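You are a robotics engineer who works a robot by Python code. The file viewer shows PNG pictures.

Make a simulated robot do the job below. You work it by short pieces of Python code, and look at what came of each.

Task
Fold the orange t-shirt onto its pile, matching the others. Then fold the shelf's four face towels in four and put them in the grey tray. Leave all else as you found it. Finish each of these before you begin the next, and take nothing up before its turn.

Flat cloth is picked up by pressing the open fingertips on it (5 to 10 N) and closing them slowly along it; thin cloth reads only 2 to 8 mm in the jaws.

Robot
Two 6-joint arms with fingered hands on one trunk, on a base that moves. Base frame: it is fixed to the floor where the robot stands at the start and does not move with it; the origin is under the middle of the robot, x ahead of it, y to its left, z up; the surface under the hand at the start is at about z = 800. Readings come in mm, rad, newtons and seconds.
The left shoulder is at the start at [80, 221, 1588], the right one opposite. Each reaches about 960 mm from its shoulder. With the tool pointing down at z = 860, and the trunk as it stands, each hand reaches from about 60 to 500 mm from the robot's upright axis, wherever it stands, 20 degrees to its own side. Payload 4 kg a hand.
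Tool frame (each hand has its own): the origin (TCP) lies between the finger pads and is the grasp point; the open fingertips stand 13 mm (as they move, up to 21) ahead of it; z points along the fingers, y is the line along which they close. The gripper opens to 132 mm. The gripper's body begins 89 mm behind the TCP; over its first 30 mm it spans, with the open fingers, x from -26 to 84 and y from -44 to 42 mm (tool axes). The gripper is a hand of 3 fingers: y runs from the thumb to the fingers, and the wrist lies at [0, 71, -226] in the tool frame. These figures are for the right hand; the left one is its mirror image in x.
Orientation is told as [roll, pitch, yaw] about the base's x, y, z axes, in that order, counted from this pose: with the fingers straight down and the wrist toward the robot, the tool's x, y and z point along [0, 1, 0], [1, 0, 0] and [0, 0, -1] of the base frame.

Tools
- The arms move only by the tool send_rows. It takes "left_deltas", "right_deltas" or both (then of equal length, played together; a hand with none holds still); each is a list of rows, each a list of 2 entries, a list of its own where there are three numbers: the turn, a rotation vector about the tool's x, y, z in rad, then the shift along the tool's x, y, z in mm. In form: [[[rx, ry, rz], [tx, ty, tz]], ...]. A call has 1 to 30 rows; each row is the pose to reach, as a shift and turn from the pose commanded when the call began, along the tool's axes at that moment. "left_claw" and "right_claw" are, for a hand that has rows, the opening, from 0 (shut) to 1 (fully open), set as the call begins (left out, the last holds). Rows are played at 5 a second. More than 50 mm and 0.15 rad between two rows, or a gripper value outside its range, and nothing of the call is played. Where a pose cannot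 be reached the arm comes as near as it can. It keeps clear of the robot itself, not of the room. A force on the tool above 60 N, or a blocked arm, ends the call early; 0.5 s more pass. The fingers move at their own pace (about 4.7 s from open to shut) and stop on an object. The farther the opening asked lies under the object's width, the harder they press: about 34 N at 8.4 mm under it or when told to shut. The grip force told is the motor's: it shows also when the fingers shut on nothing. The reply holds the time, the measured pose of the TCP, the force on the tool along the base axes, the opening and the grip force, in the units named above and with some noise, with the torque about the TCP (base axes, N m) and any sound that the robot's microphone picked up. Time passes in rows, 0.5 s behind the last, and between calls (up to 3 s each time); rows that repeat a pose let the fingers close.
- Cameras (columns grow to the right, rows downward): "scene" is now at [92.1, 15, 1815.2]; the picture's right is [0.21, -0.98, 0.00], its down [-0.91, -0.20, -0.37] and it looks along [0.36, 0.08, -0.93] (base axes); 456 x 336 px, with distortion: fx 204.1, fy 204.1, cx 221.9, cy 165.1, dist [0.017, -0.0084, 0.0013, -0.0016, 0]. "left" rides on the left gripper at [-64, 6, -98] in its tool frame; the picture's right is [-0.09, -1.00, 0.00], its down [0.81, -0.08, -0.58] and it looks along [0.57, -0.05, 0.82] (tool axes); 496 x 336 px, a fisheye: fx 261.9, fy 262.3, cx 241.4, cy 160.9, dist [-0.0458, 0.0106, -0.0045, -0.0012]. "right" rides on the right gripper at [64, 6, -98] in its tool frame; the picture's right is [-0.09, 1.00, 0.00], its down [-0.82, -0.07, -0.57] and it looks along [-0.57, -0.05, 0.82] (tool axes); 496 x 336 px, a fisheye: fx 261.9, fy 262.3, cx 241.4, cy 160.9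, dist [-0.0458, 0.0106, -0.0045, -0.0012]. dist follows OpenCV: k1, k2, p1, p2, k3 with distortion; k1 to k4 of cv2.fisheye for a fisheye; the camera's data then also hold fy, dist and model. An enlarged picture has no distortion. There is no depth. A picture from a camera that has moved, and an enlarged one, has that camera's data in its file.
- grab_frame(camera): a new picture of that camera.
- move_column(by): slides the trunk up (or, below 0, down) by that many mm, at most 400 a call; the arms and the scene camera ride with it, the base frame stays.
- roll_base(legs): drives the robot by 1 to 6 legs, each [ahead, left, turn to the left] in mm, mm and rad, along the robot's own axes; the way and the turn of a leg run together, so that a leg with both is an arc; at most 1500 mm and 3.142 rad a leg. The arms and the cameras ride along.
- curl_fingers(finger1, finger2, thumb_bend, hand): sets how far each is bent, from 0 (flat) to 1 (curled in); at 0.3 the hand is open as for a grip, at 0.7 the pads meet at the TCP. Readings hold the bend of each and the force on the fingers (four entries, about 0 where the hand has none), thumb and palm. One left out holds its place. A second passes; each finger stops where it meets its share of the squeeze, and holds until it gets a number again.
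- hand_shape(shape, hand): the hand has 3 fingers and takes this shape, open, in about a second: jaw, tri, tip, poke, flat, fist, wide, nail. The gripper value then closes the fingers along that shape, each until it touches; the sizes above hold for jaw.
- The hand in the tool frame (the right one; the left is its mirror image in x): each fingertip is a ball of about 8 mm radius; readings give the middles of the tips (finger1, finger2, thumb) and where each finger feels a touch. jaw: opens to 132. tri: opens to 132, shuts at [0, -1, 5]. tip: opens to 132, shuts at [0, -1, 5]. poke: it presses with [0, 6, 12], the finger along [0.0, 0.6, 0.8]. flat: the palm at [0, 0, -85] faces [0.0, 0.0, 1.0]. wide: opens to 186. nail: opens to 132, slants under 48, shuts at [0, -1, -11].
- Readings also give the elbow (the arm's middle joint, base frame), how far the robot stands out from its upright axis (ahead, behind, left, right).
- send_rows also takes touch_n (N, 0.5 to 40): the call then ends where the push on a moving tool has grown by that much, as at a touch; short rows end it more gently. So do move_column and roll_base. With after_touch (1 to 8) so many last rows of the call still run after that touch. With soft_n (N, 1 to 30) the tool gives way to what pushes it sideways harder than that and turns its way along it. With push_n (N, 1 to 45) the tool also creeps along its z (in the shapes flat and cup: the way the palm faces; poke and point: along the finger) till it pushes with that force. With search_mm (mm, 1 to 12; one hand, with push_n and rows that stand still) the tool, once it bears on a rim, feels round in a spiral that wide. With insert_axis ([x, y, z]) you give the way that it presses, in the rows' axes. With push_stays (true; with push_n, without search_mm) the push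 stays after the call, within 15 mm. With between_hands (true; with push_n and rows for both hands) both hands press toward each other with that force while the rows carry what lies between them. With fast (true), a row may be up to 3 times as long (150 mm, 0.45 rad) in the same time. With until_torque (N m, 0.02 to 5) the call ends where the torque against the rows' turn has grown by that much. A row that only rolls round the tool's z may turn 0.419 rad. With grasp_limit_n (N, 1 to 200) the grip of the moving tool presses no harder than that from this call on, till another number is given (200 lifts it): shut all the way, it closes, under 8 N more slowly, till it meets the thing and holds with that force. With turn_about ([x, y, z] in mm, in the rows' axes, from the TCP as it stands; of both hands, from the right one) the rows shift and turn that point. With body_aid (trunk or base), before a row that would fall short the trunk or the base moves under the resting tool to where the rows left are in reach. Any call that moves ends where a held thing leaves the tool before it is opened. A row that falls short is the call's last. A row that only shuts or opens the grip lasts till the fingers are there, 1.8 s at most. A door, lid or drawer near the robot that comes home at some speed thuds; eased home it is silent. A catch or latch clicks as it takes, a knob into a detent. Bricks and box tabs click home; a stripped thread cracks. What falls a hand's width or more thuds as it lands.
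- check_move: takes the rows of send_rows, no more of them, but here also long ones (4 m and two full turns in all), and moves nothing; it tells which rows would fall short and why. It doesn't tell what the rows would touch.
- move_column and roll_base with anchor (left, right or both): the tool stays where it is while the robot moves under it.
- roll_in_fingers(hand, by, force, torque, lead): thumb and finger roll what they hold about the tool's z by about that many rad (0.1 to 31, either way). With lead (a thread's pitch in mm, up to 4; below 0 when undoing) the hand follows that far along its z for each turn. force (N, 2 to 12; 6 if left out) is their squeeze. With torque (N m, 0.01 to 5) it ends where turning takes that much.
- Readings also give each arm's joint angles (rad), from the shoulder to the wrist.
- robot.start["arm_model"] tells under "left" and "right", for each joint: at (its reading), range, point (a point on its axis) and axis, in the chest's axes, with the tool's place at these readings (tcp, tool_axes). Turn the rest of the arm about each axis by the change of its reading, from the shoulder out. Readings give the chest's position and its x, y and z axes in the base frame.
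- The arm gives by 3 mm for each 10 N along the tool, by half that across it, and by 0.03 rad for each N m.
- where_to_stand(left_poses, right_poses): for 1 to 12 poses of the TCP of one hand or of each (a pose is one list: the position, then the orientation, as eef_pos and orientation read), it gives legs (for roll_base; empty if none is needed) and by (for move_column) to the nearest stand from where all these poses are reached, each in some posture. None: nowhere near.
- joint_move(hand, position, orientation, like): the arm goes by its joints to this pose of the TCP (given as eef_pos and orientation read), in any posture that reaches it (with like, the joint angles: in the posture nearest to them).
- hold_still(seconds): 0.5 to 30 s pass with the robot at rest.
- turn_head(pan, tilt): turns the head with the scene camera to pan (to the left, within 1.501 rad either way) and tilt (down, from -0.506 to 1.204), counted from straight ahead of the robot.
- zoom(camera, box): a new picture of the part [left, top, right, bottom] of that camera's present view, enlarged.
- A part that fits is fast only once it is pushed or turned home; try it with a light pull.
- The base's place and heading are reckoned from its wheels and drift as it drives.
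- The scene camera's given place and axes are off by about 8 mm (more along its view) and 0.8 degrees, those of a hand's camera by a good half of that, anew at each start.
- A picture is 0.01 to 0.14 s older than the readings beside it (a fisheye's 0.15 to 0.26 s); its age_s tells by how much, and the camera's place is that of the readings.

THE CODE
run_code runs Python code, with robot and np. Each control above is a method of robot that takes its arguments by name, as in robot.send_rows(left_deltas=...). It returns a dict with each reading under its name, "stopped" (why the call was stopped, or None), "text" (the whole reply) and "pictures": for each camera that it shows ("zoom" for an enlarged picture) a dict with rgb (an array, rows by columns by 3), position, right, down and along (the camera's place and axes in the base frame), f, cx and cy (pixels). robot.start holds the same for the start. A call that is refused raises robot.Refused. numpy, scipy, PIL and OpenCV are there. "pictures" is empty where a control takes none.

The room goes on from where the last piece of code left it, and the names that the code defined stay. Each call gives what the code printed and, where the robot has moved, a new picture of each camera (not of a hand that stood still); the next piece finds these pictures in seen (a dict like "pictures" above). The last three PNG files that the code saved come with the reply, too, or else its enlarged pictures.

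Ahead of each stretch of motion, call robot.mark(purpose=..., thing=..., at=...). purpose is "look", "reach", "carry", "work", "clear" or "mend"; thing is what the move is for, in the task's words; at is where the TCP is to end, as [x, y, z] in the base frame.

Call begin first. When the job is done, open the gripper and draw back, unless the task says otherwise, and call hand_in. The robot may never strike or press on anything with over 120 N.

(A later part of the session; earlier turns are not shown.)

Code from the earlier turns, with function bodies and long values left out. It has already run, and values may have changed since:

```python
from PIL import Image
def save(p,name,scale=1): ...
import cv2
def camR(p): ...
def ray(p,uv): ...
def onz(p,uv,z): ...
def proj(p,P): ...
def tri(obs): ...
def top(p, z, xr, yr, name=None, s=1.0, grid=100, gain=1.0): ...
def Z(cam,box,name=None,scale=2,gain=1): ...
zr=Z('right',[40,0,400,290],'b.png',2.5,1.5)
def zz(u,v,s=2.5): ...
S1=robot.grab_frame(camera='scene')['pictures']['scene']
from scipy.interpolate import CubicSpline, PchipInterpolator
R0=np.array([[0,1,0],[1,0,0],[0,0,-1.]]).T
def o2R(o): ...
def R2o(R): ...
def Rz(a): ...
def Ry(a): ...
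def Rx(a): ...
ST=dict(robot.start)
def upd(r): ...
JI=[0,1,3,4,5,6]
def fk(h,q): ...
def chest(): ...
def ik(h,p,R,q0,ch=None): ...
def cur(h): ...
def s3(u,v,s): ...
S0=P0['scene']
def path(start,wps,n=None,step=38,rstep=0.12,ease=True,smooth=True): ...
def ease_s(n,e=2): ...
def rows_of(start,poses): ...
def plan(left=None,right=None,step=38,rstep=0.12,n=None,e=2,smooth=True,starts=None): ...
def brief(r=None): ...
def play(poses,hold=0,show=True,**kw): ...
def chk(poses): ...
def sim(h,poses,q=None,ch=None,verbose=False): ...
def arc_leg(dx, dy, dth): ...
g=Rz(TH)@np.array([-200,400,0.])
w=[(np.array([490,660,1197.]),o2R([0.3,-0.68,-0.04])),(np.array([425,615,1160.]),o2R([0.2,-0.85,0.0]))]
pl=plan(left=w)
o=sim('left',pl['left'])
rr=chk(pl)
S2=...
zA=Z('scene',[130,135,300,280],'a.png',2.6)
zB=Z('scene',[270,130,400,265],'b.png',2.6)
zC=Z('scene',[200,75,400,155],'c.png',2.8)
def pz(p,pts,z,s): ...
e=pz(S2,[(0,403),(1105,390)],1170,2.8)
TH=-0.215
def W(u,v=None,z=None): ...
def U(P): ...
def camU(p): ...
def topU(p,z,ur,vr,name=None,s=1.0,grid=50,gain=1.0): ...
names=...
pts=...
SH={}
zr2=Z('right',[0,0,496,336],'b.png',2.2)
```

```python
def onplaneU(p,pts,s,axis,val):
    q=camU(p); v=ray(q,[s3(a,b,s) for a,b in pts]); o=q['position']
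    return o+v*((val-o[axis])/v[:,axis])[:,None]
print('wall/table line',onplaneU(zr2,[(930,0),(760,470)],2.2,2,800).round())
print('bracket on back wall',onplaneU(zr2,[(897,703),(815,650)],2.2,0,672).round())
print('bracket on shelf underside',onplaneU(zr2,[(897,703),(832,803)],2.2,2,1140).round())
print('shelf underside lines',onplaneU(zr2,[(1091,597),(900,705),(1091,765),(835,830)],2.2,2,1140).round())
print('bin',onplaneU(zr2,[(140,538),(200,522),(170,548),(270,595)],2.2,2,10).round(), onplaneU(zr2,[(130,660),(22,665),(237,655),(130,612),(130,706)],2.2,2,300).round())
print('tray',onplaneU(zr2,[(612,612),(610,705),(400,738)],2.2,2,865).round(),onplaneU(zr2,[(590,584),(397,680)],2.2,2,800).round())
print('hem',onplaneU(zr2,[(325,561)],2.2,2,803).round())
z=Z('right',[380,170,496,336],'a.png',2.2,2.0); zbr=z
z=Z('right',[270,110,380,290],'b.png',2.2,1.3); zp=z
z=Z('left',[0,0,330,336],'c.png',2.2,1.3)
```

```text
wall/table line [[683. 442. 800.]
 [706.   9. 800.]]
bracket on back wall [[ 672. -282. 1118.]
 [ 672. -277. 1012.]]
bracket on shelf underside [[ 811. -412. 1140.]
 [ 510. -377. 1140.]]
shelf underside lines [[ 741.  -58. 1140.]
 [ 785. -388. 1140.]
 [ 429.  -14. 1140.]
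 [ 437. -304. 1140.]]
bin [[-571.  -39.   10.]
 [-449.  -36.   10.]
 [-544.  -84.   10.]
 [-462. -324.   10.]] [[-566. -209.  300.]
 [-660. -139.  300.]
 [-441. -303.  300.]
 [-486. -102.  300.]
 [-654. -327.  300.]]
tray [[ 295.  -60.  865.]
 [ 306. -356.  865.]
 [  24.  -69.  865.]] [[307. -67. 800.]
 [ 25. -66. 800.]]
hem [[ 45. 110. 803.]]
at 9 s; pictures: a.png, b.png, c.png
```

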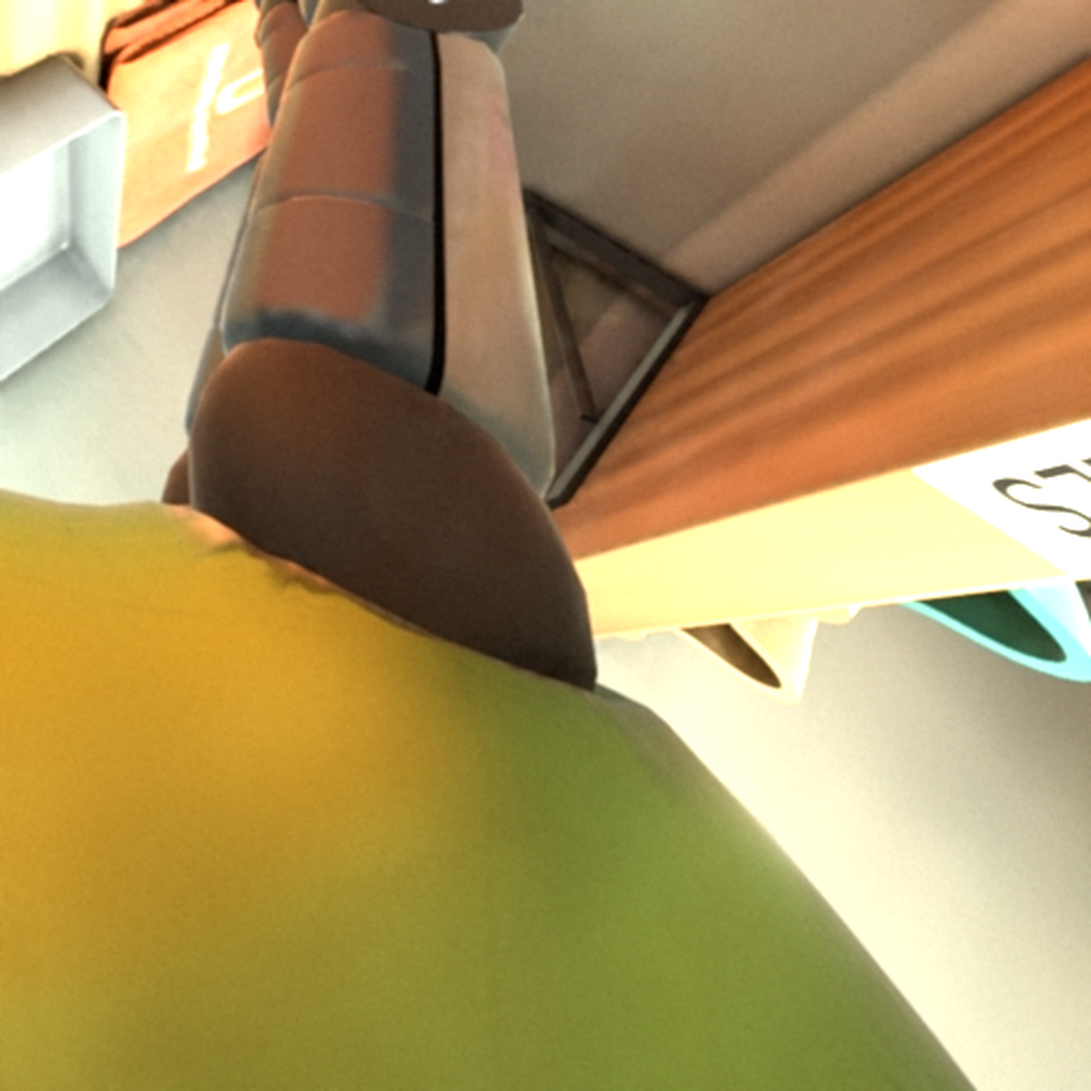

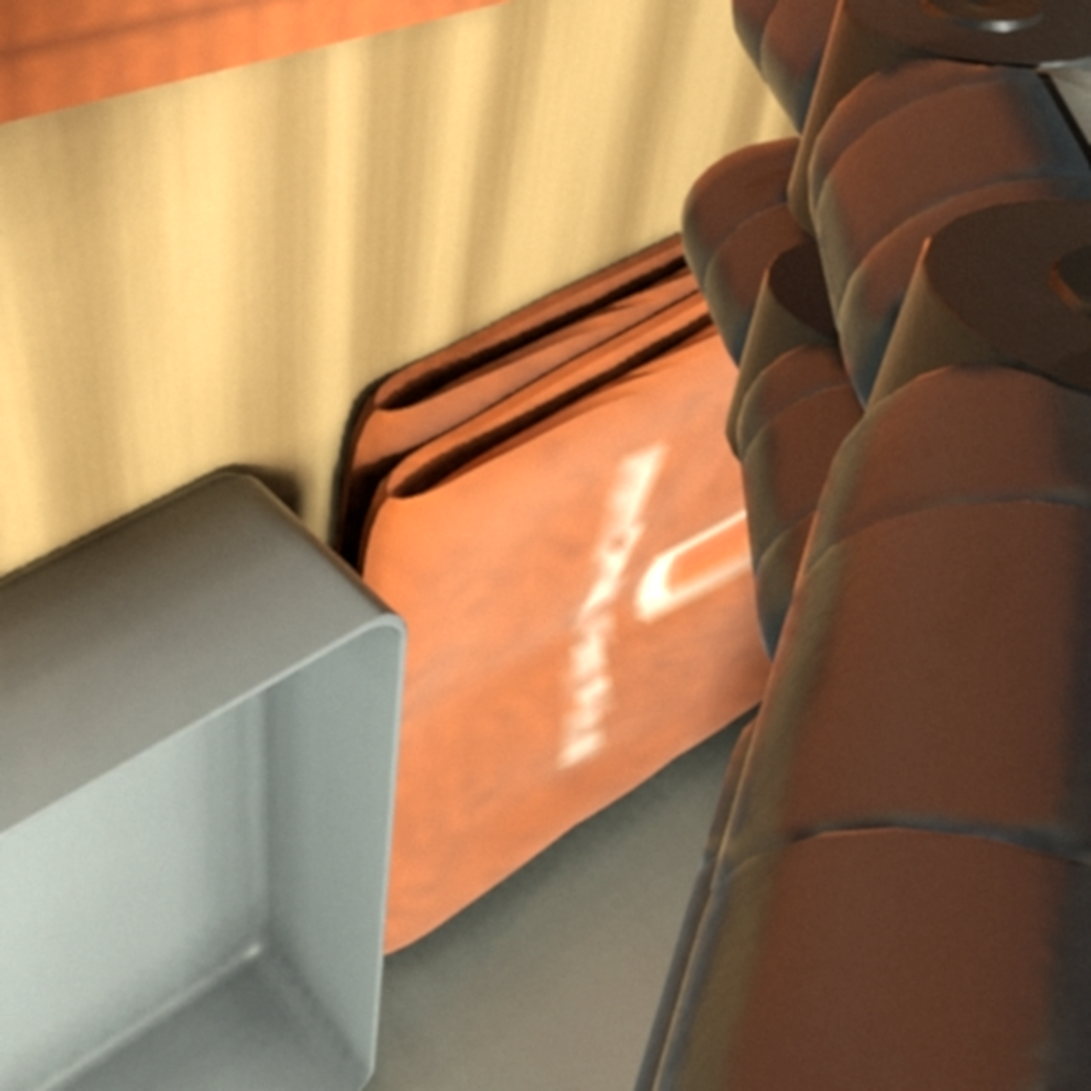

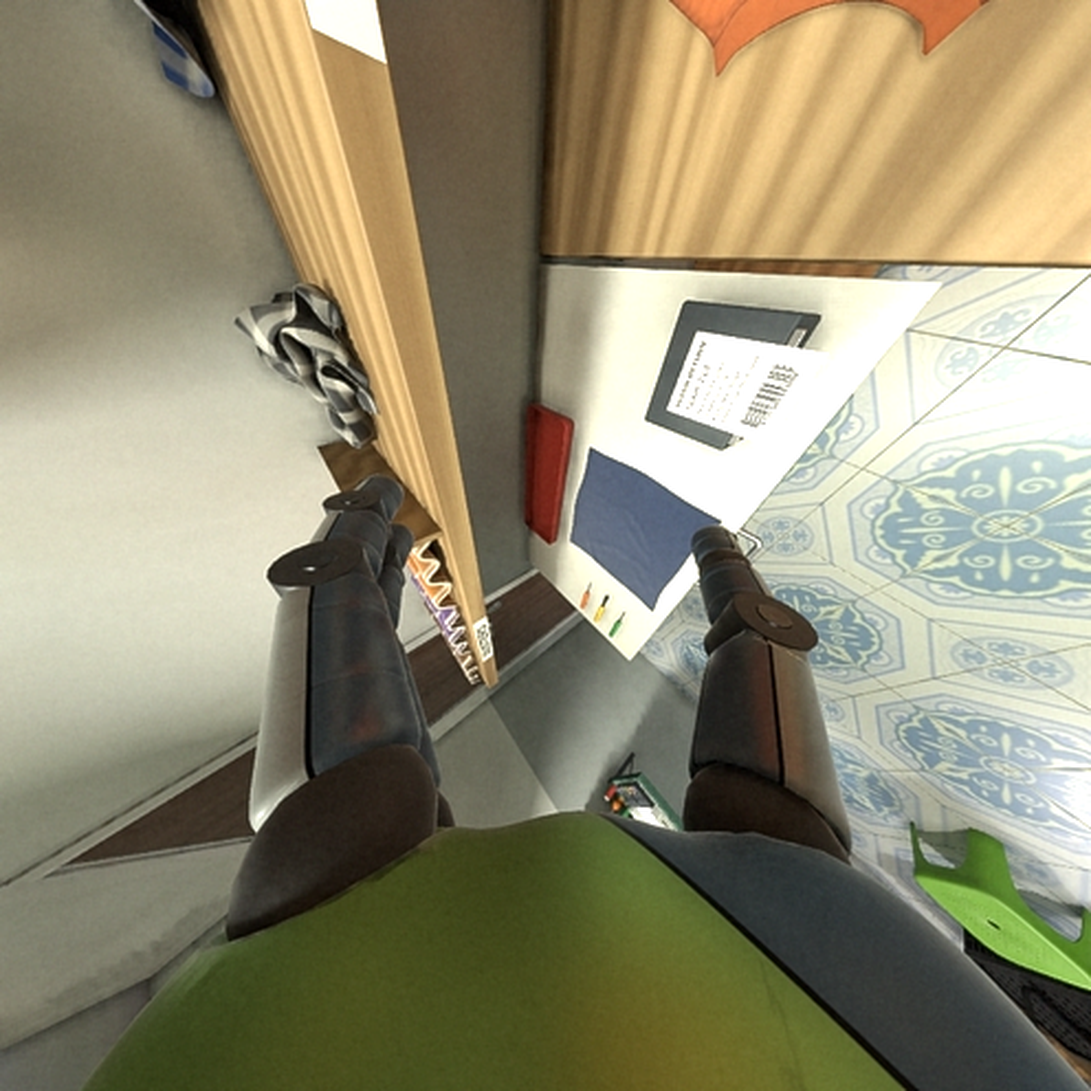

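```python
print('upper shelf',onplaneU(S2,[(640,50),(640,15),(1200,45)],2.8,0,387).round(), onplaneU(S1,[(770,112),(770,143),(0,370),(0,412)],2.8,0,387).round())
BOX={'table':([-5,-330,760],[690,880,800]),'shelf':([383,-330,1123],[690,1900,1170]),'upper':([380,-330,1570],[690,1900,1630]),
     'back':([682,-400,0],[900,2500,2500]),'right':([-2000,-600,0],[900,-326,2500]),'tray':([18,-330,800],[304,-50,868]),
     'div':([394,415,1170],[690,428,1242]),'brk1':([450,-305,1095],[690,-270,1125]),'brk2':([560,-305,1050],[690,-270,1125]),'brk3':([630,-305,990],[690,-270,1125])}
def body(h,q,ch=None,gap=40):
    c,C=ch if ch is not None else chest()
    p,R,pts,ax=fk(h,q); out=[]
    def seg(n,a,b,r,k=6):
        for t in np.linspace(0,1,k): out.append((n,a+(b-a)*t,r))
    seg('upper',pts[1],pts[3],62); seg('elb',pts[3],pts[4],50,3); seg('fore',pts[4],pts[5],36,8)
    seg('wrist',pts[5]-ax[5]*35,pts[5]+ax[5]*35,42,3)
    seg('flange',pts[5],p+R@np.array([0,0,-120]),45,4)
    sx=1 if h=='right' else -1
    out.append(('cam',p+R@np.array([64*sx,6,-98]),22))
    for x,y in((12,1),(-12,1),(0,-1)):
        seg('fing',p+R@np.array([x,y*(gap/2+8),3]),p+R@np.array([x,y*(30+gap/6),-60]),9,3)
    return [(n,U(c+C@x),r) for n,x,r in out]
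def clear(h,q,ch=None,gap=40,skip=()):
    best=(1e9,None,None)
    for n,x,r in body(h,q,ch,gap):
        for b,(lo,hi) in BOX.items():
            if (n,b) in (('fing','table'),) or b in skip: continue
            d=np.linalg.norm(np.maximum(0,np.maximum(np.array(lo)-x,x-np.array(hi))))-r
            if d<best[0]: best=(round(d),n,b)
    return best
def CH(u,v,H,hd=0): return (W(u,v,H),Rz(TH+hd))
def TR(yaw,tilt=0,side=0):
    # tool attitude in the table frame: yaw about vertical, then fingers leaned forward (tilt) and to the left (side)
    return Rz(TH)@Rx(side)@Ry(-tilt)@Rz(yaw)@R0
def test(h,poses,q0,ch=None,gap=40,every=1,skip=(),quiet=False):
    q=np.array(q0,float); worst=(1e9,); em=0; jm=0
    for i,(p,R) in enumerate(poses):
        q2,e=ik(h,p,R,q,ch); 
        if i: jm=max(jm,np.abs(q2-q).max())
        q=q2; c=clear(h,q,ch,gap,skip); em=max(em,e)
        if c[0]<worst[0]: worst=c
        if not quiet and (i%every==0 or i==len(poses)-1): print('  ',U(p).round(),q[JI].round(2),'err',round(e,1),c)
    print(h,'max err',round(em,1),'worst',worst,'max jump',round(jm,2))
    return q
HC=np.array([282,83.5]); AX=np.array([0.1138,0.9935]); BX=np.array([0.9935,-0.1138])
def SP(b,a,z): x=HC+AX*a+BX*b; return W(x[0],x[1],z)
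def arc(b0,b1,a,h,z0=815,z1=830,n=7,a1=None):
    a1=a if a1 is None else a1
    return [SP((b0+b1)/2+(b0-b1)/2*np.cos(t),a+(a1-a)*t/np.pi,z0+(z1-z0)*t/np.pi+h*np.sin(t)) for t in np.linspace(0,np.pi,n)]
for H in (1588,1420):
  print('H',H); ch=CH(-187,382,H)
  test('right',[(p,TR(-2.6)) for p in arc(-235,-46,22,70,n=4)],[0,0,0,1.5,0,-0.5,-2.5],ch)
  test('left',[(p,TR(2.9)) for p in arc(-325,45,505,130,n=4)],[0,0,0,1.5,0,-0.5,2.5],ch)
for ub,H in ((-60,1450),(-60,1380),(-120,1350)):
  print('far',ub,H); ch=CH(ub,382,H)
  test('right',[(p,TR(-2.9)) for p in arc(235,46,22,60,n=4)],[0,0,0,1.5,0,-0.5,-2.5],ch)
  test('left',[(p,TR(2.9,t)) for p,t in zip(arc(300,-20,480,90,n=4),(0,0.3,0.4,0.4))],[0,0,0,1.5,0,-0.5,2.5],ch)
```

```text
upper shelf [[ 387.  359. 1610.]
 [ 387.  359. 1631.]
 [ 387.  -57. 1611.]] [[ 387. -313. 1637.]
 [ 387. -319. 1615.]
 [ 387.  121. 1633.]
 [ 387.  136. 1613.]]
H 1588
   [ 51. 132. 815.] [-0.38 -0.64  1.59 -0.31 -0.25 -3.  ] err 77.4 (85, 'flange', 'table')
   [ 98. 127. 881.] [-0.39 -0.66  1.81 -0.32 -0.44 -3.  ] err 97.8 (147, 'flange', 'table')
   [192. 116. 886.] [-0.29 -0.44  1.67 -0.37 -0.49 -3.  ] err 128.2 (141, 'flange', 'table')
   [239. 111. 830.] [-0.19 -0.22  1.28 -0.43 -0.31 -3.  ] err 130.1 (74, 'flange', 'table')
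right max err 130.1 worst (74, 'flange', 'table') max jump 0.39
   [ 17. 622. 815.] [ 0.58 -0.64  1.61  0.88 -0.66  1.68] err 0.0 (90, 'flange', 'table')
   [108. 612. 933.] [ 0.18 -0.59  1.98  0.39 -0.78  2.53] err 0.0 (208, 'flange', 'table')
   [292. 591. 938.] [ 0.02 -0.12  1.66  0.22 -0.87  2.8 ] err 0.0 (67, 'flange', 'shelf')
   [384. 580. 830.] [-0.01  0.25  0.87  0.33 -0.47  2.66] err 0.0 (43, 'wrist', 'shelf')
left max err 0.0 worst (43, 'wrist', 'shelf') max jump 0.85
H 1420
   [ 51. 132. 815.] [-0.5  -0.9   2.22 -0.26 -0.62 -3.  ] err 82.6 (86, 'flange', 'table')
   [ 98. 127. 881.] [-0.5  -0.84  2.38 -0.29 -0.82 -3.  ] err 106.3 (148, 'flange', 'table')
   [192. 116. 886.] [-0.4  -0.59  2.25 -0.32 -0.91 -3.  ] err 146.5 (141, 'flange', 'table')
   [239. 111. 830.] [-0.31 -0.42  1.98 -0.34 -0.79 -3.  ] err 155.5 (81, 'flange', 'table')
right max err 155.5 worst (81, 'flange', 'table') max jump 0.27
   [ 17. 622. 815.] [ 0.58 -0.86  2.23  0.62 -0.95  2.06] err 0.0 (90, 'flange', 'table')
   [108. 612. 933.] [ 0.18 -0.62  2.49  0.28 -1.23  2.71] err 0.0 (208, 'flange', 'table')
   [292. 591. 938.] [ 0.02 -0.07  2.11  0.17 -1.36  2.9 ] err 0.0 (67, 'flange', 'shelf')
   [384. 580. 830.] [-0.01  0.11  1.57  0.18 -1.01  2.87] err 0.0 (50, 'wrist', 'shelf')
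left max err 0.0 worst (50, 'wrist', 'shelf') max jump 0.66
far -60 1450
   [518.  79. 815.] [-0.03  0.12  1.36 -0.26 -0.75 -3.  ] err 115.7 (57, 'wrist', 'shelf')
   [471.  84. 872.] [-0.06 -0.04  1.72 -0.23 -0.94 -3.  ] err 121.0 (-2, 'wrist', 'shelf')
   [377.  95. 877.] [-0.12 -0.31  1.99 -0.24 -0.95 -3.  ] err 110.5 (60, 'flange', 'shelf')
   [330. 100. 830.] [-0.14 -0.43  1.95 -0.25 -0.8  -3.  ] err 97.5 (94, 'flange', 'table')
right max err 121.0 worst (-2, 'wrist', 'shelf') max jump 0.36
   [635. 526. 815.] [-0.11  0.54  0.82  0.14 -0.67  2.93] err 0.0 (2, 'flange', 'back')
   [555. 535. 898.] [-0.12  0.07  1.65  0.08 -0.73  2.96] err 0.0 (-15, 'flange', 'shelf')
   [396. 554. 903.] [-0.14 -0.41  2.07  0.06 -0.57  2.97] err 0.0 (65, 'flange', 'shelf')
   [317. 563. 830.] [-0.15 -0.59  1.96  0.09 -0.28  2.94] err 0.0 (96, 'flange', 'table')
left max err 0.0 worst (-15, 'flange', 'shelf') max jump 0.82
far -60 1380
   [518.  79. 815.] [-0.03  0.1   1.6  -0.22 -0.96 -3.  ] err 125.6 (56, 'wrist', 'shelf')
   [471.  84. 872.] [-0.05 -0.02  1.91 -0.19 -1.15 -3.  ] err 129.5 (-2, 'wrist', 'shelf')
   [377.  95. 877.] [-0.13 -0.3   2.18 -0.22 -1.14 -3.  ] err 118.4 (63, 'flange', 'shelf')
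   [330. 100. 830.] [-0.16 -0.45  2.16 -0.24 -0.98 -3.  ] err 104.3 (93, 'flange', 'table')
right max err 129.5 worst (-2, 'wrist', 'shelf') max jump 0.31
   [635. 526. 815.] [-0.11  0.48  1.12  0.11 -0.91  2.97] err 0.0 (2, 'flange', 'back')
   [555. 535. 898.] [-0.12  0.1   1.82  0.07 -0.93  2.98] err 0.0 (-15, 'flange', 'shelf')
   [396. 554. 903.] [-0.14 -0.39  2.26  0.05 -0.78  2.98] err 0.0 (65, 'flange', 'shelf')
   [317. 563. 830.] [-0.15 -0.63  2.18  0.06 -0.46  2.98] err 0.0 (96, 'flange', 'table')
left max err 0.0 worst (-15, 'flange', 'shelf') max jump 0.7
far -120 1350
   [518.  79. 815.] [-0.01  0.29  1.45 -0.2  -1.   -3.  ] err 127.7 (55, 'wrist', 'shelf')
   [471.  84. 872.] [-0.02  0.18  1.77 -0.14 -1.22 -3.  ] err 132.6 (-5, 'wrist', 'shelf')
   [377.  95. 877.] [-0.08 -0.09  2.09 -0.17 -1.26 -3.  ] err 126.3 (55, 'flange', 'shelf')
   [330. 100. 830.] [-0.13 -0.26  2.11 -0.21 -1.11 -3.  ] err 114.5 (91, 'flange', 'table')
right max err 132.6 worst (-5, 'wrist', 'shelf') max jump 0.33
   [635. 526. 815.] [-0.1   0.7   0.84  0.13 -0.85  2.95] err 0.0 (2, 'flange', 'back')
   [555. 535. 898.] [-0.11  0.27  1.69  0.08 -0.97  2.97] err 0.0 (-15, 'flange', 'shelf')
   [396. 554. 903.] [-0.11 -0.2   2.2   0.08 -0.91  2.96] err 0.0 (65, 'flange', 'shelf')
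   [317. 563. 830.] [-0.1  -0.47  2.18  0.11 -0.63  2.92] err 0.0 (96, 'flange', 'table')
left max err 0.0 worst (-15, 'flange', 'shelf') max jump 0.84
at 9 s; pictures: none, as the robot has not moved
```

```python
BOX['upper']=([380,-330,1600],[690,1900,1640])
def jpath(h,qs,q0=None,ch=None,n=None,m=60):
    """joint-space path through qs, as tool poses (dense)"""
    c,C=ch if ch is not None else chest()
    Q=np.array([ST[h+'_joint angles'] if q0 is None else q0]+list(qs),float)
    t=np.r_[0,np.cumsum(np.abs(np.diff(Q,axis=0)).max(1)+1e-6)]; t/=t[-1]
    f=PchipInterpolator(t,Q) if len(Q)>2 else (lambda s:Q[0]+(Q[1]-Q[0])*s)
    out=[]
    for s in np.linspace(0,1,m+1):
        p,R,_,_=fk(h,f(s)); out.append((c+C@p,C@R))
    # take out the model's offset at the start
    d=cur(h)[0]-out[0][0] if q0 is None else 0
    return [(p+d*(1-s),R) for (p,R),s in zip(out,np.linspace(0,1,m+1))][1:]
pL=W(55,605,1035); RL=TR(3.3); pR=W(78,137,1035); RR=TR(-2.8)
qL,e1=ik('left',pL,RL,[0.5,-0.6,0,2.3,0.3,-1,2.7]); qR,e2=ik('right',pR,RR,[0,-0.6,0,2.3,0.3,-1,2.7]); print(qL.round(2),e1,qR.round(2),e2)
pl=plan(left=jpath('left',[qL]),right=jpath('right',[qR]),step=46,rstep=0.143,smooth=False)
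print(len(pl['left']))
test('left',pl['left'],ST['left_joint angles'],gap=100,every=3); test('right',pl['right'],ST['right_joint angles'],gap=100,every=3)
if len(pl['left'])<=30: chk(pl)
```

```text
[ 0.25 -0.84  0.    2.38  0.13 -0.84  3.  ] 21.91917353193914 [ 0.33 -0.69  0.    2.33  0.47 -1.11  2.36] 1.3562034943334171e-08
26
   [ 249.  986. 1158.] [ 0.99  0.15  1.93  0.04 -1.86 -0.79] err 0.0 (87, 'fing', 'shelf')
   [ 255.  972. 1141.] [ 0.9   0.03  1.98  0.05 -1.74 -0.35] err 0.0 (83, 'fing', 'shelf')
   [ 242.  948. 1123.] [ 0.81 -0.1   2.04  0.06 -1.61  0.15] err 0.0 (107, 'fing', 'shelf')
   [ 212.  913. 1103.] [ 0.71 -0.23  2.1   0.08 -1.48  0.64] err 0.0 (129, 'cam', 'shelf')
   [ 174.  868. 1081.] [ 0.62 -0.35  2.16  0.09 -1.35  1.12] err 0.0 (152, 'cam', 'shelf')
   [ 135.  813. 1057.] [ 0.53 -0.48  2.21  0.1  -1.22  1.6 ] err 0.0 (189, 'cam', 'shelf')
   [  99.  751. 1038.] [ 0.43 -0.6   2.27  0.11 -1.09  2.07] err 0.0 (234, 'cam', 'shelf')
   [  71.  685. 1029.] [ 0.34 -0.72  2.32  0.12 -0.96  2.54] err 0.0 (257, 'fing', 'shelf')
   [  53.  628. 1033.] [ 0.26 -0.83  2.37  0.13 -0.85  2.95] err 0.0 (276, 'fing', 'shelf')
   [  51.  621. 1035.] [ 0.25 -0.84  2.38  0.13 -0.84  3.  ] err 0.0 (278, 'fing', 'shelf')
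left max err 0.0 worst (81, 'fing', 'shelf') max jump 0.17
   [177. 151. 947.] [-0.   -0.36  1.91  0.01 -1.74  0.04] err 0.0 (201, 'fing', 'tray')
   [178. 128. 959.] [ 0.04 -0.4   1.96  0.06 -1.66  0.31] err 0.0 (182, 'fing', 'tray')
   [169. 106. 971.] [ 0.08 -0.44  2.02  0.12 -1.58  0.61] err 0.0 (165, 'fing', 'tray')
   [153.  89. 982.] [ 0.12 -0.49  2.07  0.18 -1.5   0.91] err 0.0 (158, 'fing', 'tray')
   [132.  81. 991.] [ 0.16 -0.53  2.12  0.24 -1.42  1.2 ] err 0.0 (157, 'fing', 'tray')
   [111.  82. 999.] [ 0.2  -0.57  2.18  0.3  -1.35  1.49] err 0.0 (160, 'fing', 'tray')
   [  93.   94. 1008.] [ 0.24 -0.61  2.23  0.36 -1.27  1.78] err 0.0 (171, 'fing', 'tray')
   [  82.  113. 1019.] [ 0.29 -0.65  2.28  0.41 -1.19  2.07] err 0.0 (188, 'fing', 'tray')
   [  78.  134. 1033.] [ 0.32 -0.69  2.33  0.47 -1.12  2.32] err 0.0 (214, 'fing', 'tray')
   [  78.  137. 1035.] [ 0.33 -0.69  2.33  0.47 -1.11  2.36] err 0.0 (218, 'fing', 'tray')
right max err 0.0 worst (157, 'fing', 'tray') max jump 0.1
left hand would fall short: row 16, 17, 18, 19, 20, 21, 22, 23, 24, 25, 26 (row 16: the arm would meet the robot's body; short by 18.0 mm and 0.105 rad; no clear posture reaches the last pose from here; it does with the base 71.0 mm ahead and 71.0 to the left; it does with the tool turned by [0.192, 0.175, 0.0] rad about the base axes; with body_aid the robot looks for a place from which the rows are in reach)
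right hand would fall short: row 20, 21, 22, 23, 24, 25, 26 (row 20: the arm would meet the robot's body; short by 4.0 mm and 0.052 rad; no clear posture reaches the last pose from here; it does with the base -71.0 mm ahead and 71.0 to the left; it does with the tool turned by [-0.262, -0.035, 0.0] rad about the base axes; with body_aid the robot looks for a place from which the rows are in reach)
left fingertips at the last pose, as now bent (base frame): [[110.0, 613.0, 1028.0], [108.0, 590.0, 1029.0], [257.0, 589.0, 1031.0]]
right fingertips at the last pose, as now bent (base frame): [[32.0, 96.0, 1030.0], [29.0, 120.0, 1030.0], [179.0, 126.0, 1031.0]]
at 9 s; pictures: scene
```

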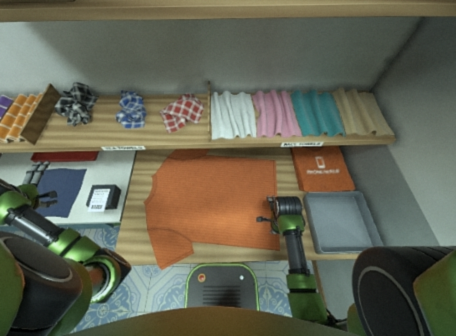

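```python
def tocur(poses,ch):
    c,C=chest(); c2,C2=ch; M=C@C2.T
    return [(c+M@(p-c2),M@R) for p,R in poses]
def vchk(d,ch):
    r=robot.check_move(**{h+'_deltas':rows_of(cur(h),tocur(ps,ch)) for h,ps in d.items()})
    print('\n'.join(l[:260] for l in r['text'].split('\n') if 'fingertips' not in l)); return r
hd=ST['robot x, y, heading'][2]-TH
ub=-335
chA=CH(ub,385,1587,hd); chB=CH(ub,385,1407,hd)
RL=TR(3.05); RR=TR(-2.8)
qL,e1=ik('left',W(55,605,1040),RL,[0.2,-0.3,0,2.1,0.1,-1,2.7],chA); qR,e2=ik('right',W(78,137,1040),RR,[0,-0.3,0,2.1,0.3,-1,2.7],chA); print(qL.round(2),e1,qR.round(2),e2)
aL=[(p,TR(y,t)) for p,y,t in zip(arc(-284,4,487,110,n=5),np.linspace(3.05,2.9,5),(0,0,0,0,0))]
aR=[(p,RR) for p in arc(-210,-70,30,60,n=5)]
test('left',aL,qL,chB); test('right',aR,qR,chB)
lead=plan(left=jpath('left',[qL]),right=jpath('right',[qR]),n=8,e=0,smooth=False)
inv=lambda ps,ch:[(ch[0]+ch[1]@chest()[1].T@(p-chest()[0]),ch[1]@chest()[1].T@R) for p,R in ps]
vchk({'left':inv(lead['left'],chB)+aL,'right':inv(lead['right'],chB)+aR},chB)
```

```text
[ 0.06 -0.38  0.    2.18  0.09 -1.11  3.  ] 0.00016605047348179806 [ 0.15 -0.27  0.    2.09  0.34 -1.22  2.61] 1.9844837697937826e-07
   [ 55. 600. 815.] [ 0.04 -0.39  2.05  0.09 -0.97  3.  ] err 1.5 (90, 'flange', 'table')
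   [ 97. 595. 897.] [ 0.03 -0.24  2.18  0.1  -1.25  3.  ] err 1.5 (171, 'flange', 'table')
   [198. 583. 932.] [ 0.01  0.06  1.99  0.1  -1.35  3.  ] err 1.5 (153, 'flange', 'shelf')
   [299. 572. 904.] [-0.01  0.3   1.59  0.12 -1.2   2.97] err 0.0 (79, 'flange', 'shelf')
   [341. 567. 830.] [-0.01  0.4   1.21  0.16 -0.94  2.89] err 0.0 (84, 'flange', 'shelf')
left max err 1.5 worst (79, 'flange', 'shelf') max jump 0.4
   [ 77. 137. 815.] [ 0.15 -0.28  1.97  0.36 -1.09  2.56] err 0.0 (90, 'flange', 'table')
   [ 97. 135. 861.] [ 0.15 -0.22  2.05  0.34 -1.23  2.62] err 0.0 (131, 'cam', 'tray')
   [146. 129. 882.] [ 0.14 -0.07  1.98  0.33 -1.29  2.65] err 0.0 (140, 'cam', 'tray')
   [195. 124. 869.] [ 0.13  0.05  1.8   0.33 -1.24  2.64] err 0.0 (127, 'cam', 'tray')
   [216. 121. 830.] [ 0.13  0.09  1.64  0.34 -1.12  2.59] err 0.0 (102, 'cam', 'tray')
right max err 0.0 worst (90, 'flange', 'table') max jump 0.18
every row is in reach
at 9 s; pictures: scene
```

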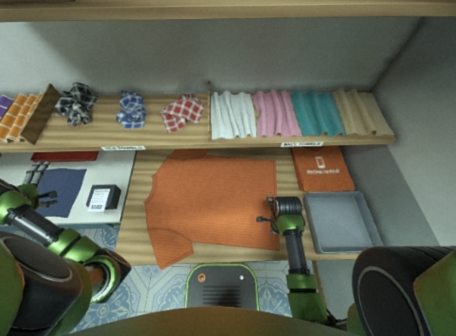

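```python
def baseU(): 
    b=ST['robot x, y, heading']; x=U([b[0],b[1],0]); return np.array([x[0],x[1],b[2]-TH])
def drive_to(u,v,hd=0,**kw):
    b=ST['robot x, y, heading']; d=Rz(-b[2])@(W(u,v,0)-np.array([b[0],b[1],0])); dth=TH+hd-b[2]
    if abs(dth)<0.004: dth=0
    r=upd(robot.roll_base(legs=[arc_leg(d[0],d[1],dth)],**kw)); print('base now',baseU().round(3),'stopped',r['stopped']); return r
robot.mark(purpose='reach',thing='orange t-shirt',at=W(48,605,860).round().tolist())
drive_to(-335,385,0)
RL=TR(3.0); RR=TR(-2.8)
pL=W(48,608,1040); pR=W(70,138,1040)
qL,e1=ik('left',pL,RL,[0.2,-0.3,0,2.1,0.1,-1,2.7]); qR,e2=ik('right',pR,RR,[0,-0.3,0,2.1,0.3,-1,2.7]); print(qL.round(2),e1,qR.round(2),e2)
jl=jpath('left',[qL]); jr=jpath('right',[qR]); jl[-1]=(pL,RL); jr[-1]=(pR,RR)
pl=plan(left=jl,right=jr,step=46,rstep=0.14,smooth=False); print(len(pl['left']))
test('left',pl['left'],ST['left_joint angles'],gap=100,quiet=True); test('right',pl['right'],ST['right_joint angles'],gap=100,quiet=True)
rr=chk(pl)
if 'every row' in rr['text']:
    play(pl,left_claw=0.28,right_claw=0.28)
    r=upd(robot.move_column(by=-180)); brief(r)
    print(ST['left_fingertips'],ST['right_fingertips'])
```

```text
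base now [-3.36273e+02  3.85431e+02 -1.00000e-03] stopped None
[ 0.06 -0.4   0.    2.2   0.14 -1.11  2.93] 3.707775734112052e-08 [ 0.19 -0.32  0.    2.14  0.36 -1.21  2.59] 3.677683504066052e-13
24
left max err 0.0 worst (212, 'fing', 'shelf') max jump 0.18
right max err 0.0 worst (169, 'fing', 'tray') max jump 0.12
every row is in reach
left fingertips at the last pose, as now bent (base frame): [[108.0, 622.0, 1036.0], [99.0, 600.0, 1036.0], [243.0, 559.0, 1038.0]]
right fingertips at the last pose, as now bent (base frame): [[20.0, 99.0, 1037.0], [17.0, 123.0, 1037.0], [167.0, 130.0, 1039.0]]
left pos [172.4, 584.8, 1041.4] ori [0.0, 0.002, 2.789] F [0.3, 1.3, -0.2] gap 36.8 grip 0.1 q [0.054, -0.407, 0.0, 2.203, 0.136, -1.108, 2.934]
right pos [92.1, 120.7, 1042.2] ori [0.002, 0.002, -3.014] F [-1.3, -0.2, -0.2] gap 37.5 grip 0.0 q [0.194, -0.325, 0.0, 2.145, 0.36, -1.215, 2.581]
t 17.1 base [-246.3, 448.3, -0.216] chest [-245.0, 447.7, 1587.4] stopped: None
left pos [172.4, 585.3, 862.1] ori [-0.002, 0.002, 2.789] F [0.1, 1.1, -0.1] gap 36.8 grip 0.0 q [0.054, -0.407, 0.0, 2.204, 0.136, -1.11, 2.934]
right pos [91.8, 120.7, 863.3] ori [0.003, 0.003, -3.014] F [-1.6, -0.1, 0.1] gap 37.5 grip 0.1 q [0.195, -0.325, 0.0, 2.149, 0.36, -1.218, 2.583]
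t 19.9 base [-246.3, 448.3, -0.216] chest [-245.3, 447.7, 1407.3] stopped: None
[[-11.7, 26.5, 5.1], [12.3, 26.7, 5.2], [-0.4, -27.6, 4.2]] [[11.7, 27.0, 5.0], [-11.9, 26.4, 4.8], [1.0, -26.8, 4.3]]
at 20 s; pictures: scene, right, left
```

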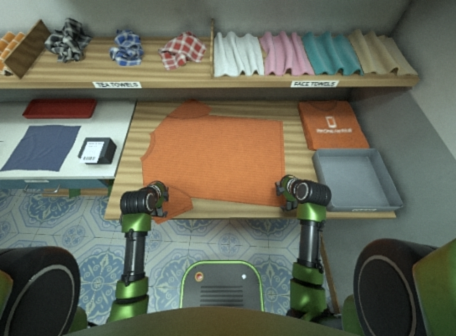

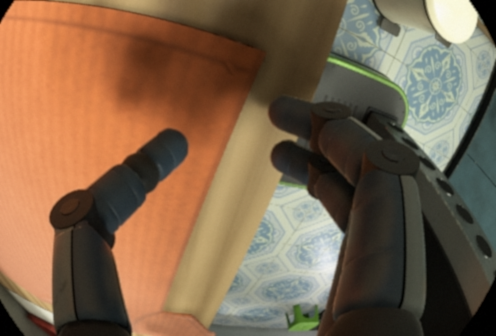

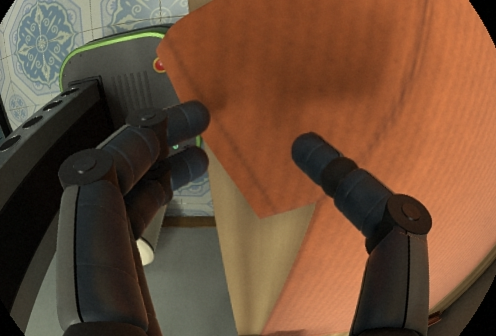

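```python
def tipsU(h):
    p,R=cur(h); return U(np.array(ST[h+'_fingertips'])@R.T+p)
def view(p,z,ur,vr,name,s=2,grid=50,gain=1,marks=()):
    topU(p,z,ur,vr,name,s,grid,gain)
    im=np.array(Image.open(name))
    for m in marks:
        cv2.circle(im,(int((vr[1]-m[1])*s),int((ur[1]-m[0])*s)),max(2,int(8*s)),(0,255,0),1)
    Image.fromarray(im).save(name)
SE3=dict(seen)
print(tipsU('left').round(),tipsU('right').round())
view(seen['left'],803,(-70,200),(470,740),'a.png',3,20,marks=tipsU('left'))
view(seen['right'],803,(-40,200),(40,280),'b.png',3,20,marks=tipsU('right'))
zS=Z('scene',[120,85,400,235])
view(zS,803,(-60,740),(-380,900),'c.png',1,50)
```

```text
[[ 19. 624. 857.]
 [ 15. 600. 857.]
 [ 71. 605. 858.]] [[ 42. 117. 858.]
 [ 35. 140. 858.]
 [ 90. 146. 859.]]
at 20 s; pictures: a.png, b.png, c.png
```

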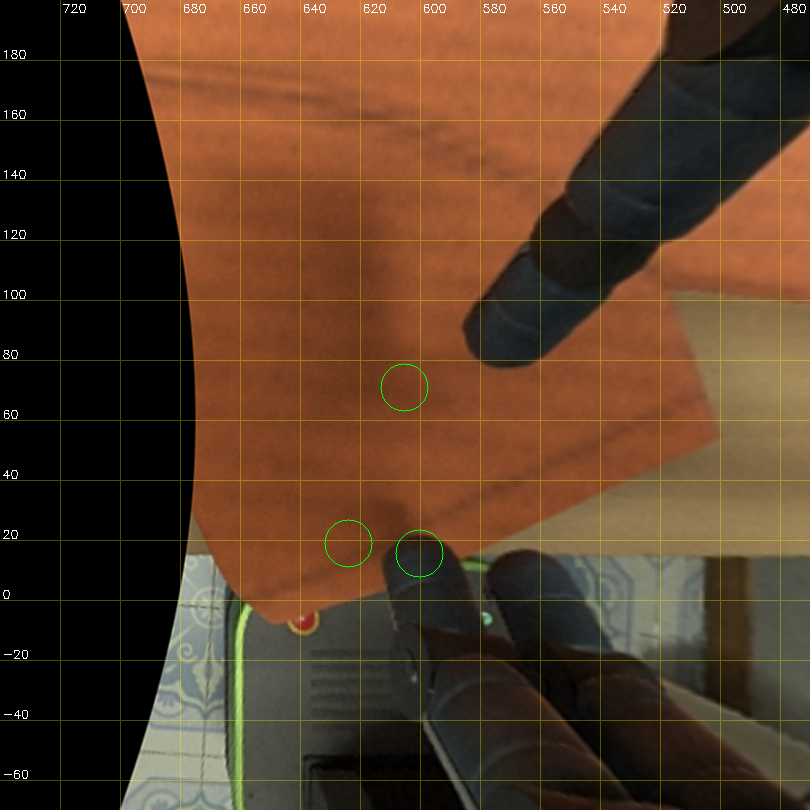

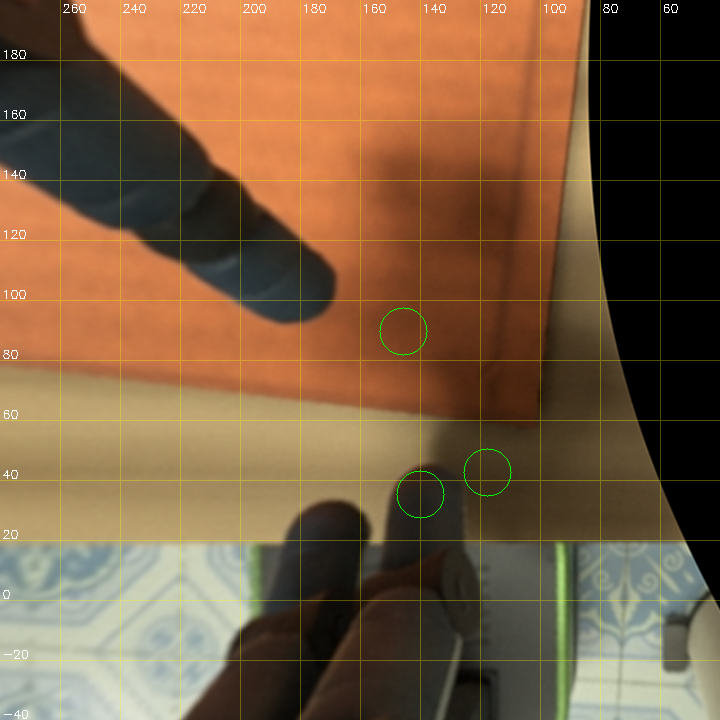

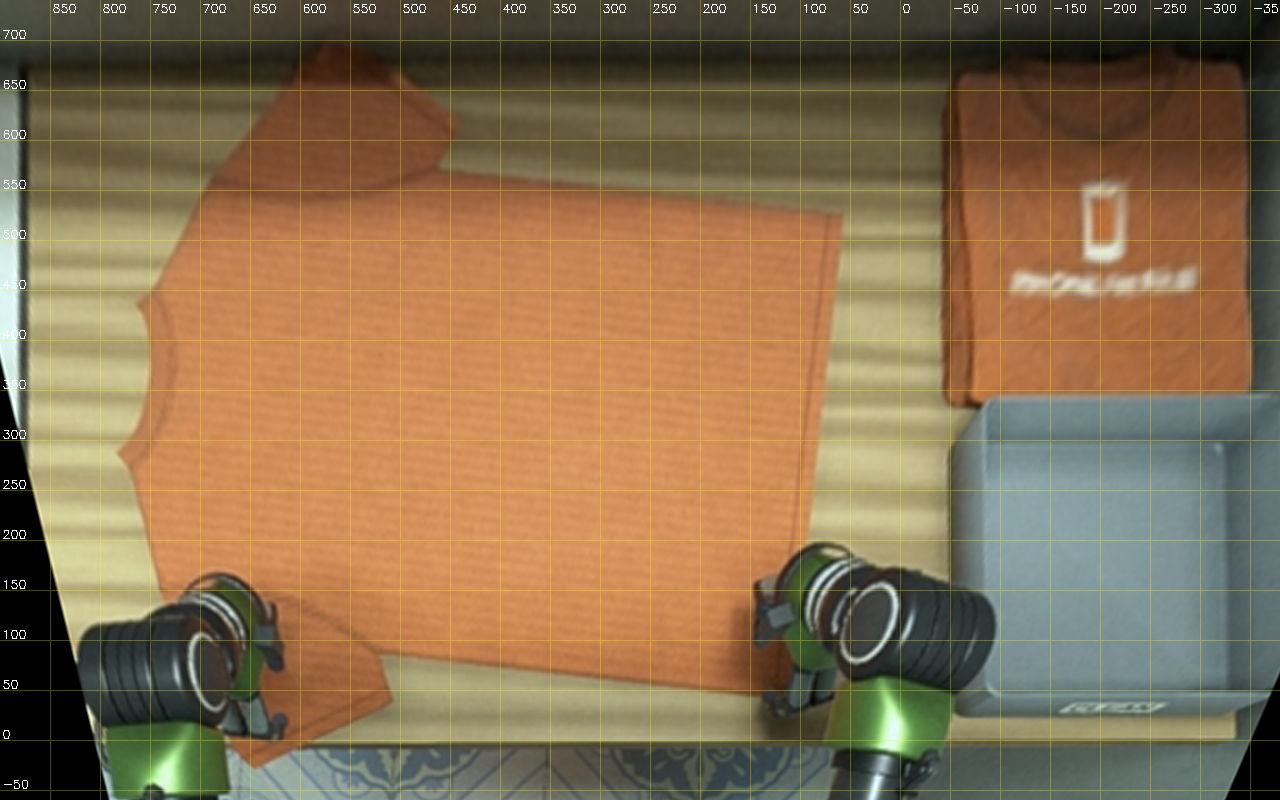

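```python
CAL=[] # (scene picture, pixel, true point in table frame)
gL=np.array([54,605.]); gR=np.array([92,132.])
RL=TR(3.0); RR=TR(-3.05)
robot.mark(purpose='reach',thing='orange t-shirt',at=W(*gL,815).round().tolist())
pl=plan(left=[(W(*gL,828),RL)],right=[(W(*gR,828),RR)],n=4,e=1)
play(pl,show=False)
r=play({h:[cur(h)]*9 for h in('left','right')},push_n=7)
print(tipsU('left').round(1),tipsU('right').round(1)); print(ST['left_finger forces'],ST['right_finger forces'])
```

```text
left pos [182.0, 579.6, 816.2] ori [-0.002, 0.0, 2.78] F [-0.4, 1.3, 6.6] gap 37.0 grip 0.1 q [0.04, -0.38, 0.0, 2.053, 0.141, -0.986, 2.92]
right pos [118.6, 109.5, 816.0] ori [0.002, 0.002, 3.021] F [-1.8, -0.2, 7.0] gap 36.8 grip 0.0 q [0.136, -0.271, 0.0, 1.967, 0.175, -1.018, 2.869]
t 23.4 base [-246.3, 448.3, -0.216] chest [-246.2, 448.1, 1407.4] stopped: None
[[ 30.3 620.7 811.5]
 [ 26.6 597.3 811.1]
 [ 81.5 601.5 812. ]] [[ 66.7 118.1 811. ]
 [ 65.6 142.  810.6]
 [119.3 133.8 811.8]]
[0.0, 0.0, 0.0, 0.1, 0.1, 0.0] [0.1, 0.0, 0.1, 0.1, 0.1, 0.0]
at 23 s; pictures: scene, right, left
```

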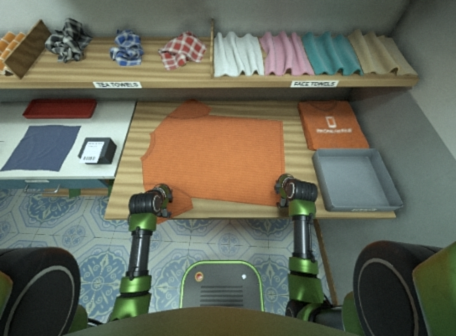

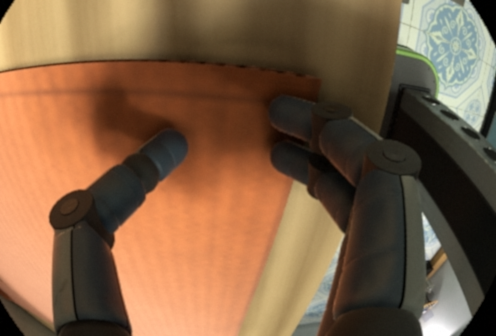

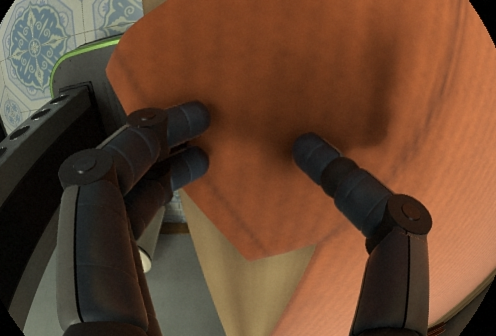

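```python
def pinch(hands,shift=18,push=7,n=7,hold=4,show=True,**kw):
    ps={}
    for h in hands:
        p,R=cur(h); s=shift[h] if isinstance(shift,dict) else shift
        ps[h]=[(p-R[:,1]*s*(i+1)/n,R) for i in range(n)]
    return play(ps,hold=hold,push_n=push,show=show,**{h+'_claw':0.0 for h in hands},**kw)
robot.mark(purpose='work',thing='orange t-shirt',at=W(72,603,816).round().tolist())
r=pinch(['left','right'])
print(tipsU('left').round(1),tipsU('right').round(1)); print(ST['left_finger forces'],ST['right_finger forces'])
Z('right',[150,40,350,230],'a.png',1.6); Z('left',[150,40,350,230],'b.png',1.6);
```

```text
left pos [199.1, 573.1, 815.9] ori [-0.002, 0.002, 2.78] F [-1.3, 1.7, 5.9] gap 0.0 grip 34.0 q [0.026, -0.332, 0.0, 2.016, 0.131, -0.997, 2.937]
right pos [136.3, 106.6, 815.9] ori [0.0, 0.002, 3.014] F [-2.6, 0.1, 4.4] gap 0.0 grip 34.1 q [0.122, -0.223, 0.0, 1.929, 0.159, -1.021, 2.896]
t 26.3 base [-246.3, 448.3, -0.216] chest [-246.1, 447.9, 1407.3] stopped: None
[[ 69.4 615.  811.4]
 [ 66.7 591.  811.4]
 [ 79.5 601.3 812.7]] [[103.  121.2 810.7]
 [101.1 144.3 811. ]
 [115.6 133.6 812.7]]
[0.0, 0.0, 0.0, 0.0, 0.0, 0.0] [0.0, 0.0, 0.1, 0.0, 0.0, 0.0]
at 26 s; pictures: scene, right, left, a.png, b.png
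```

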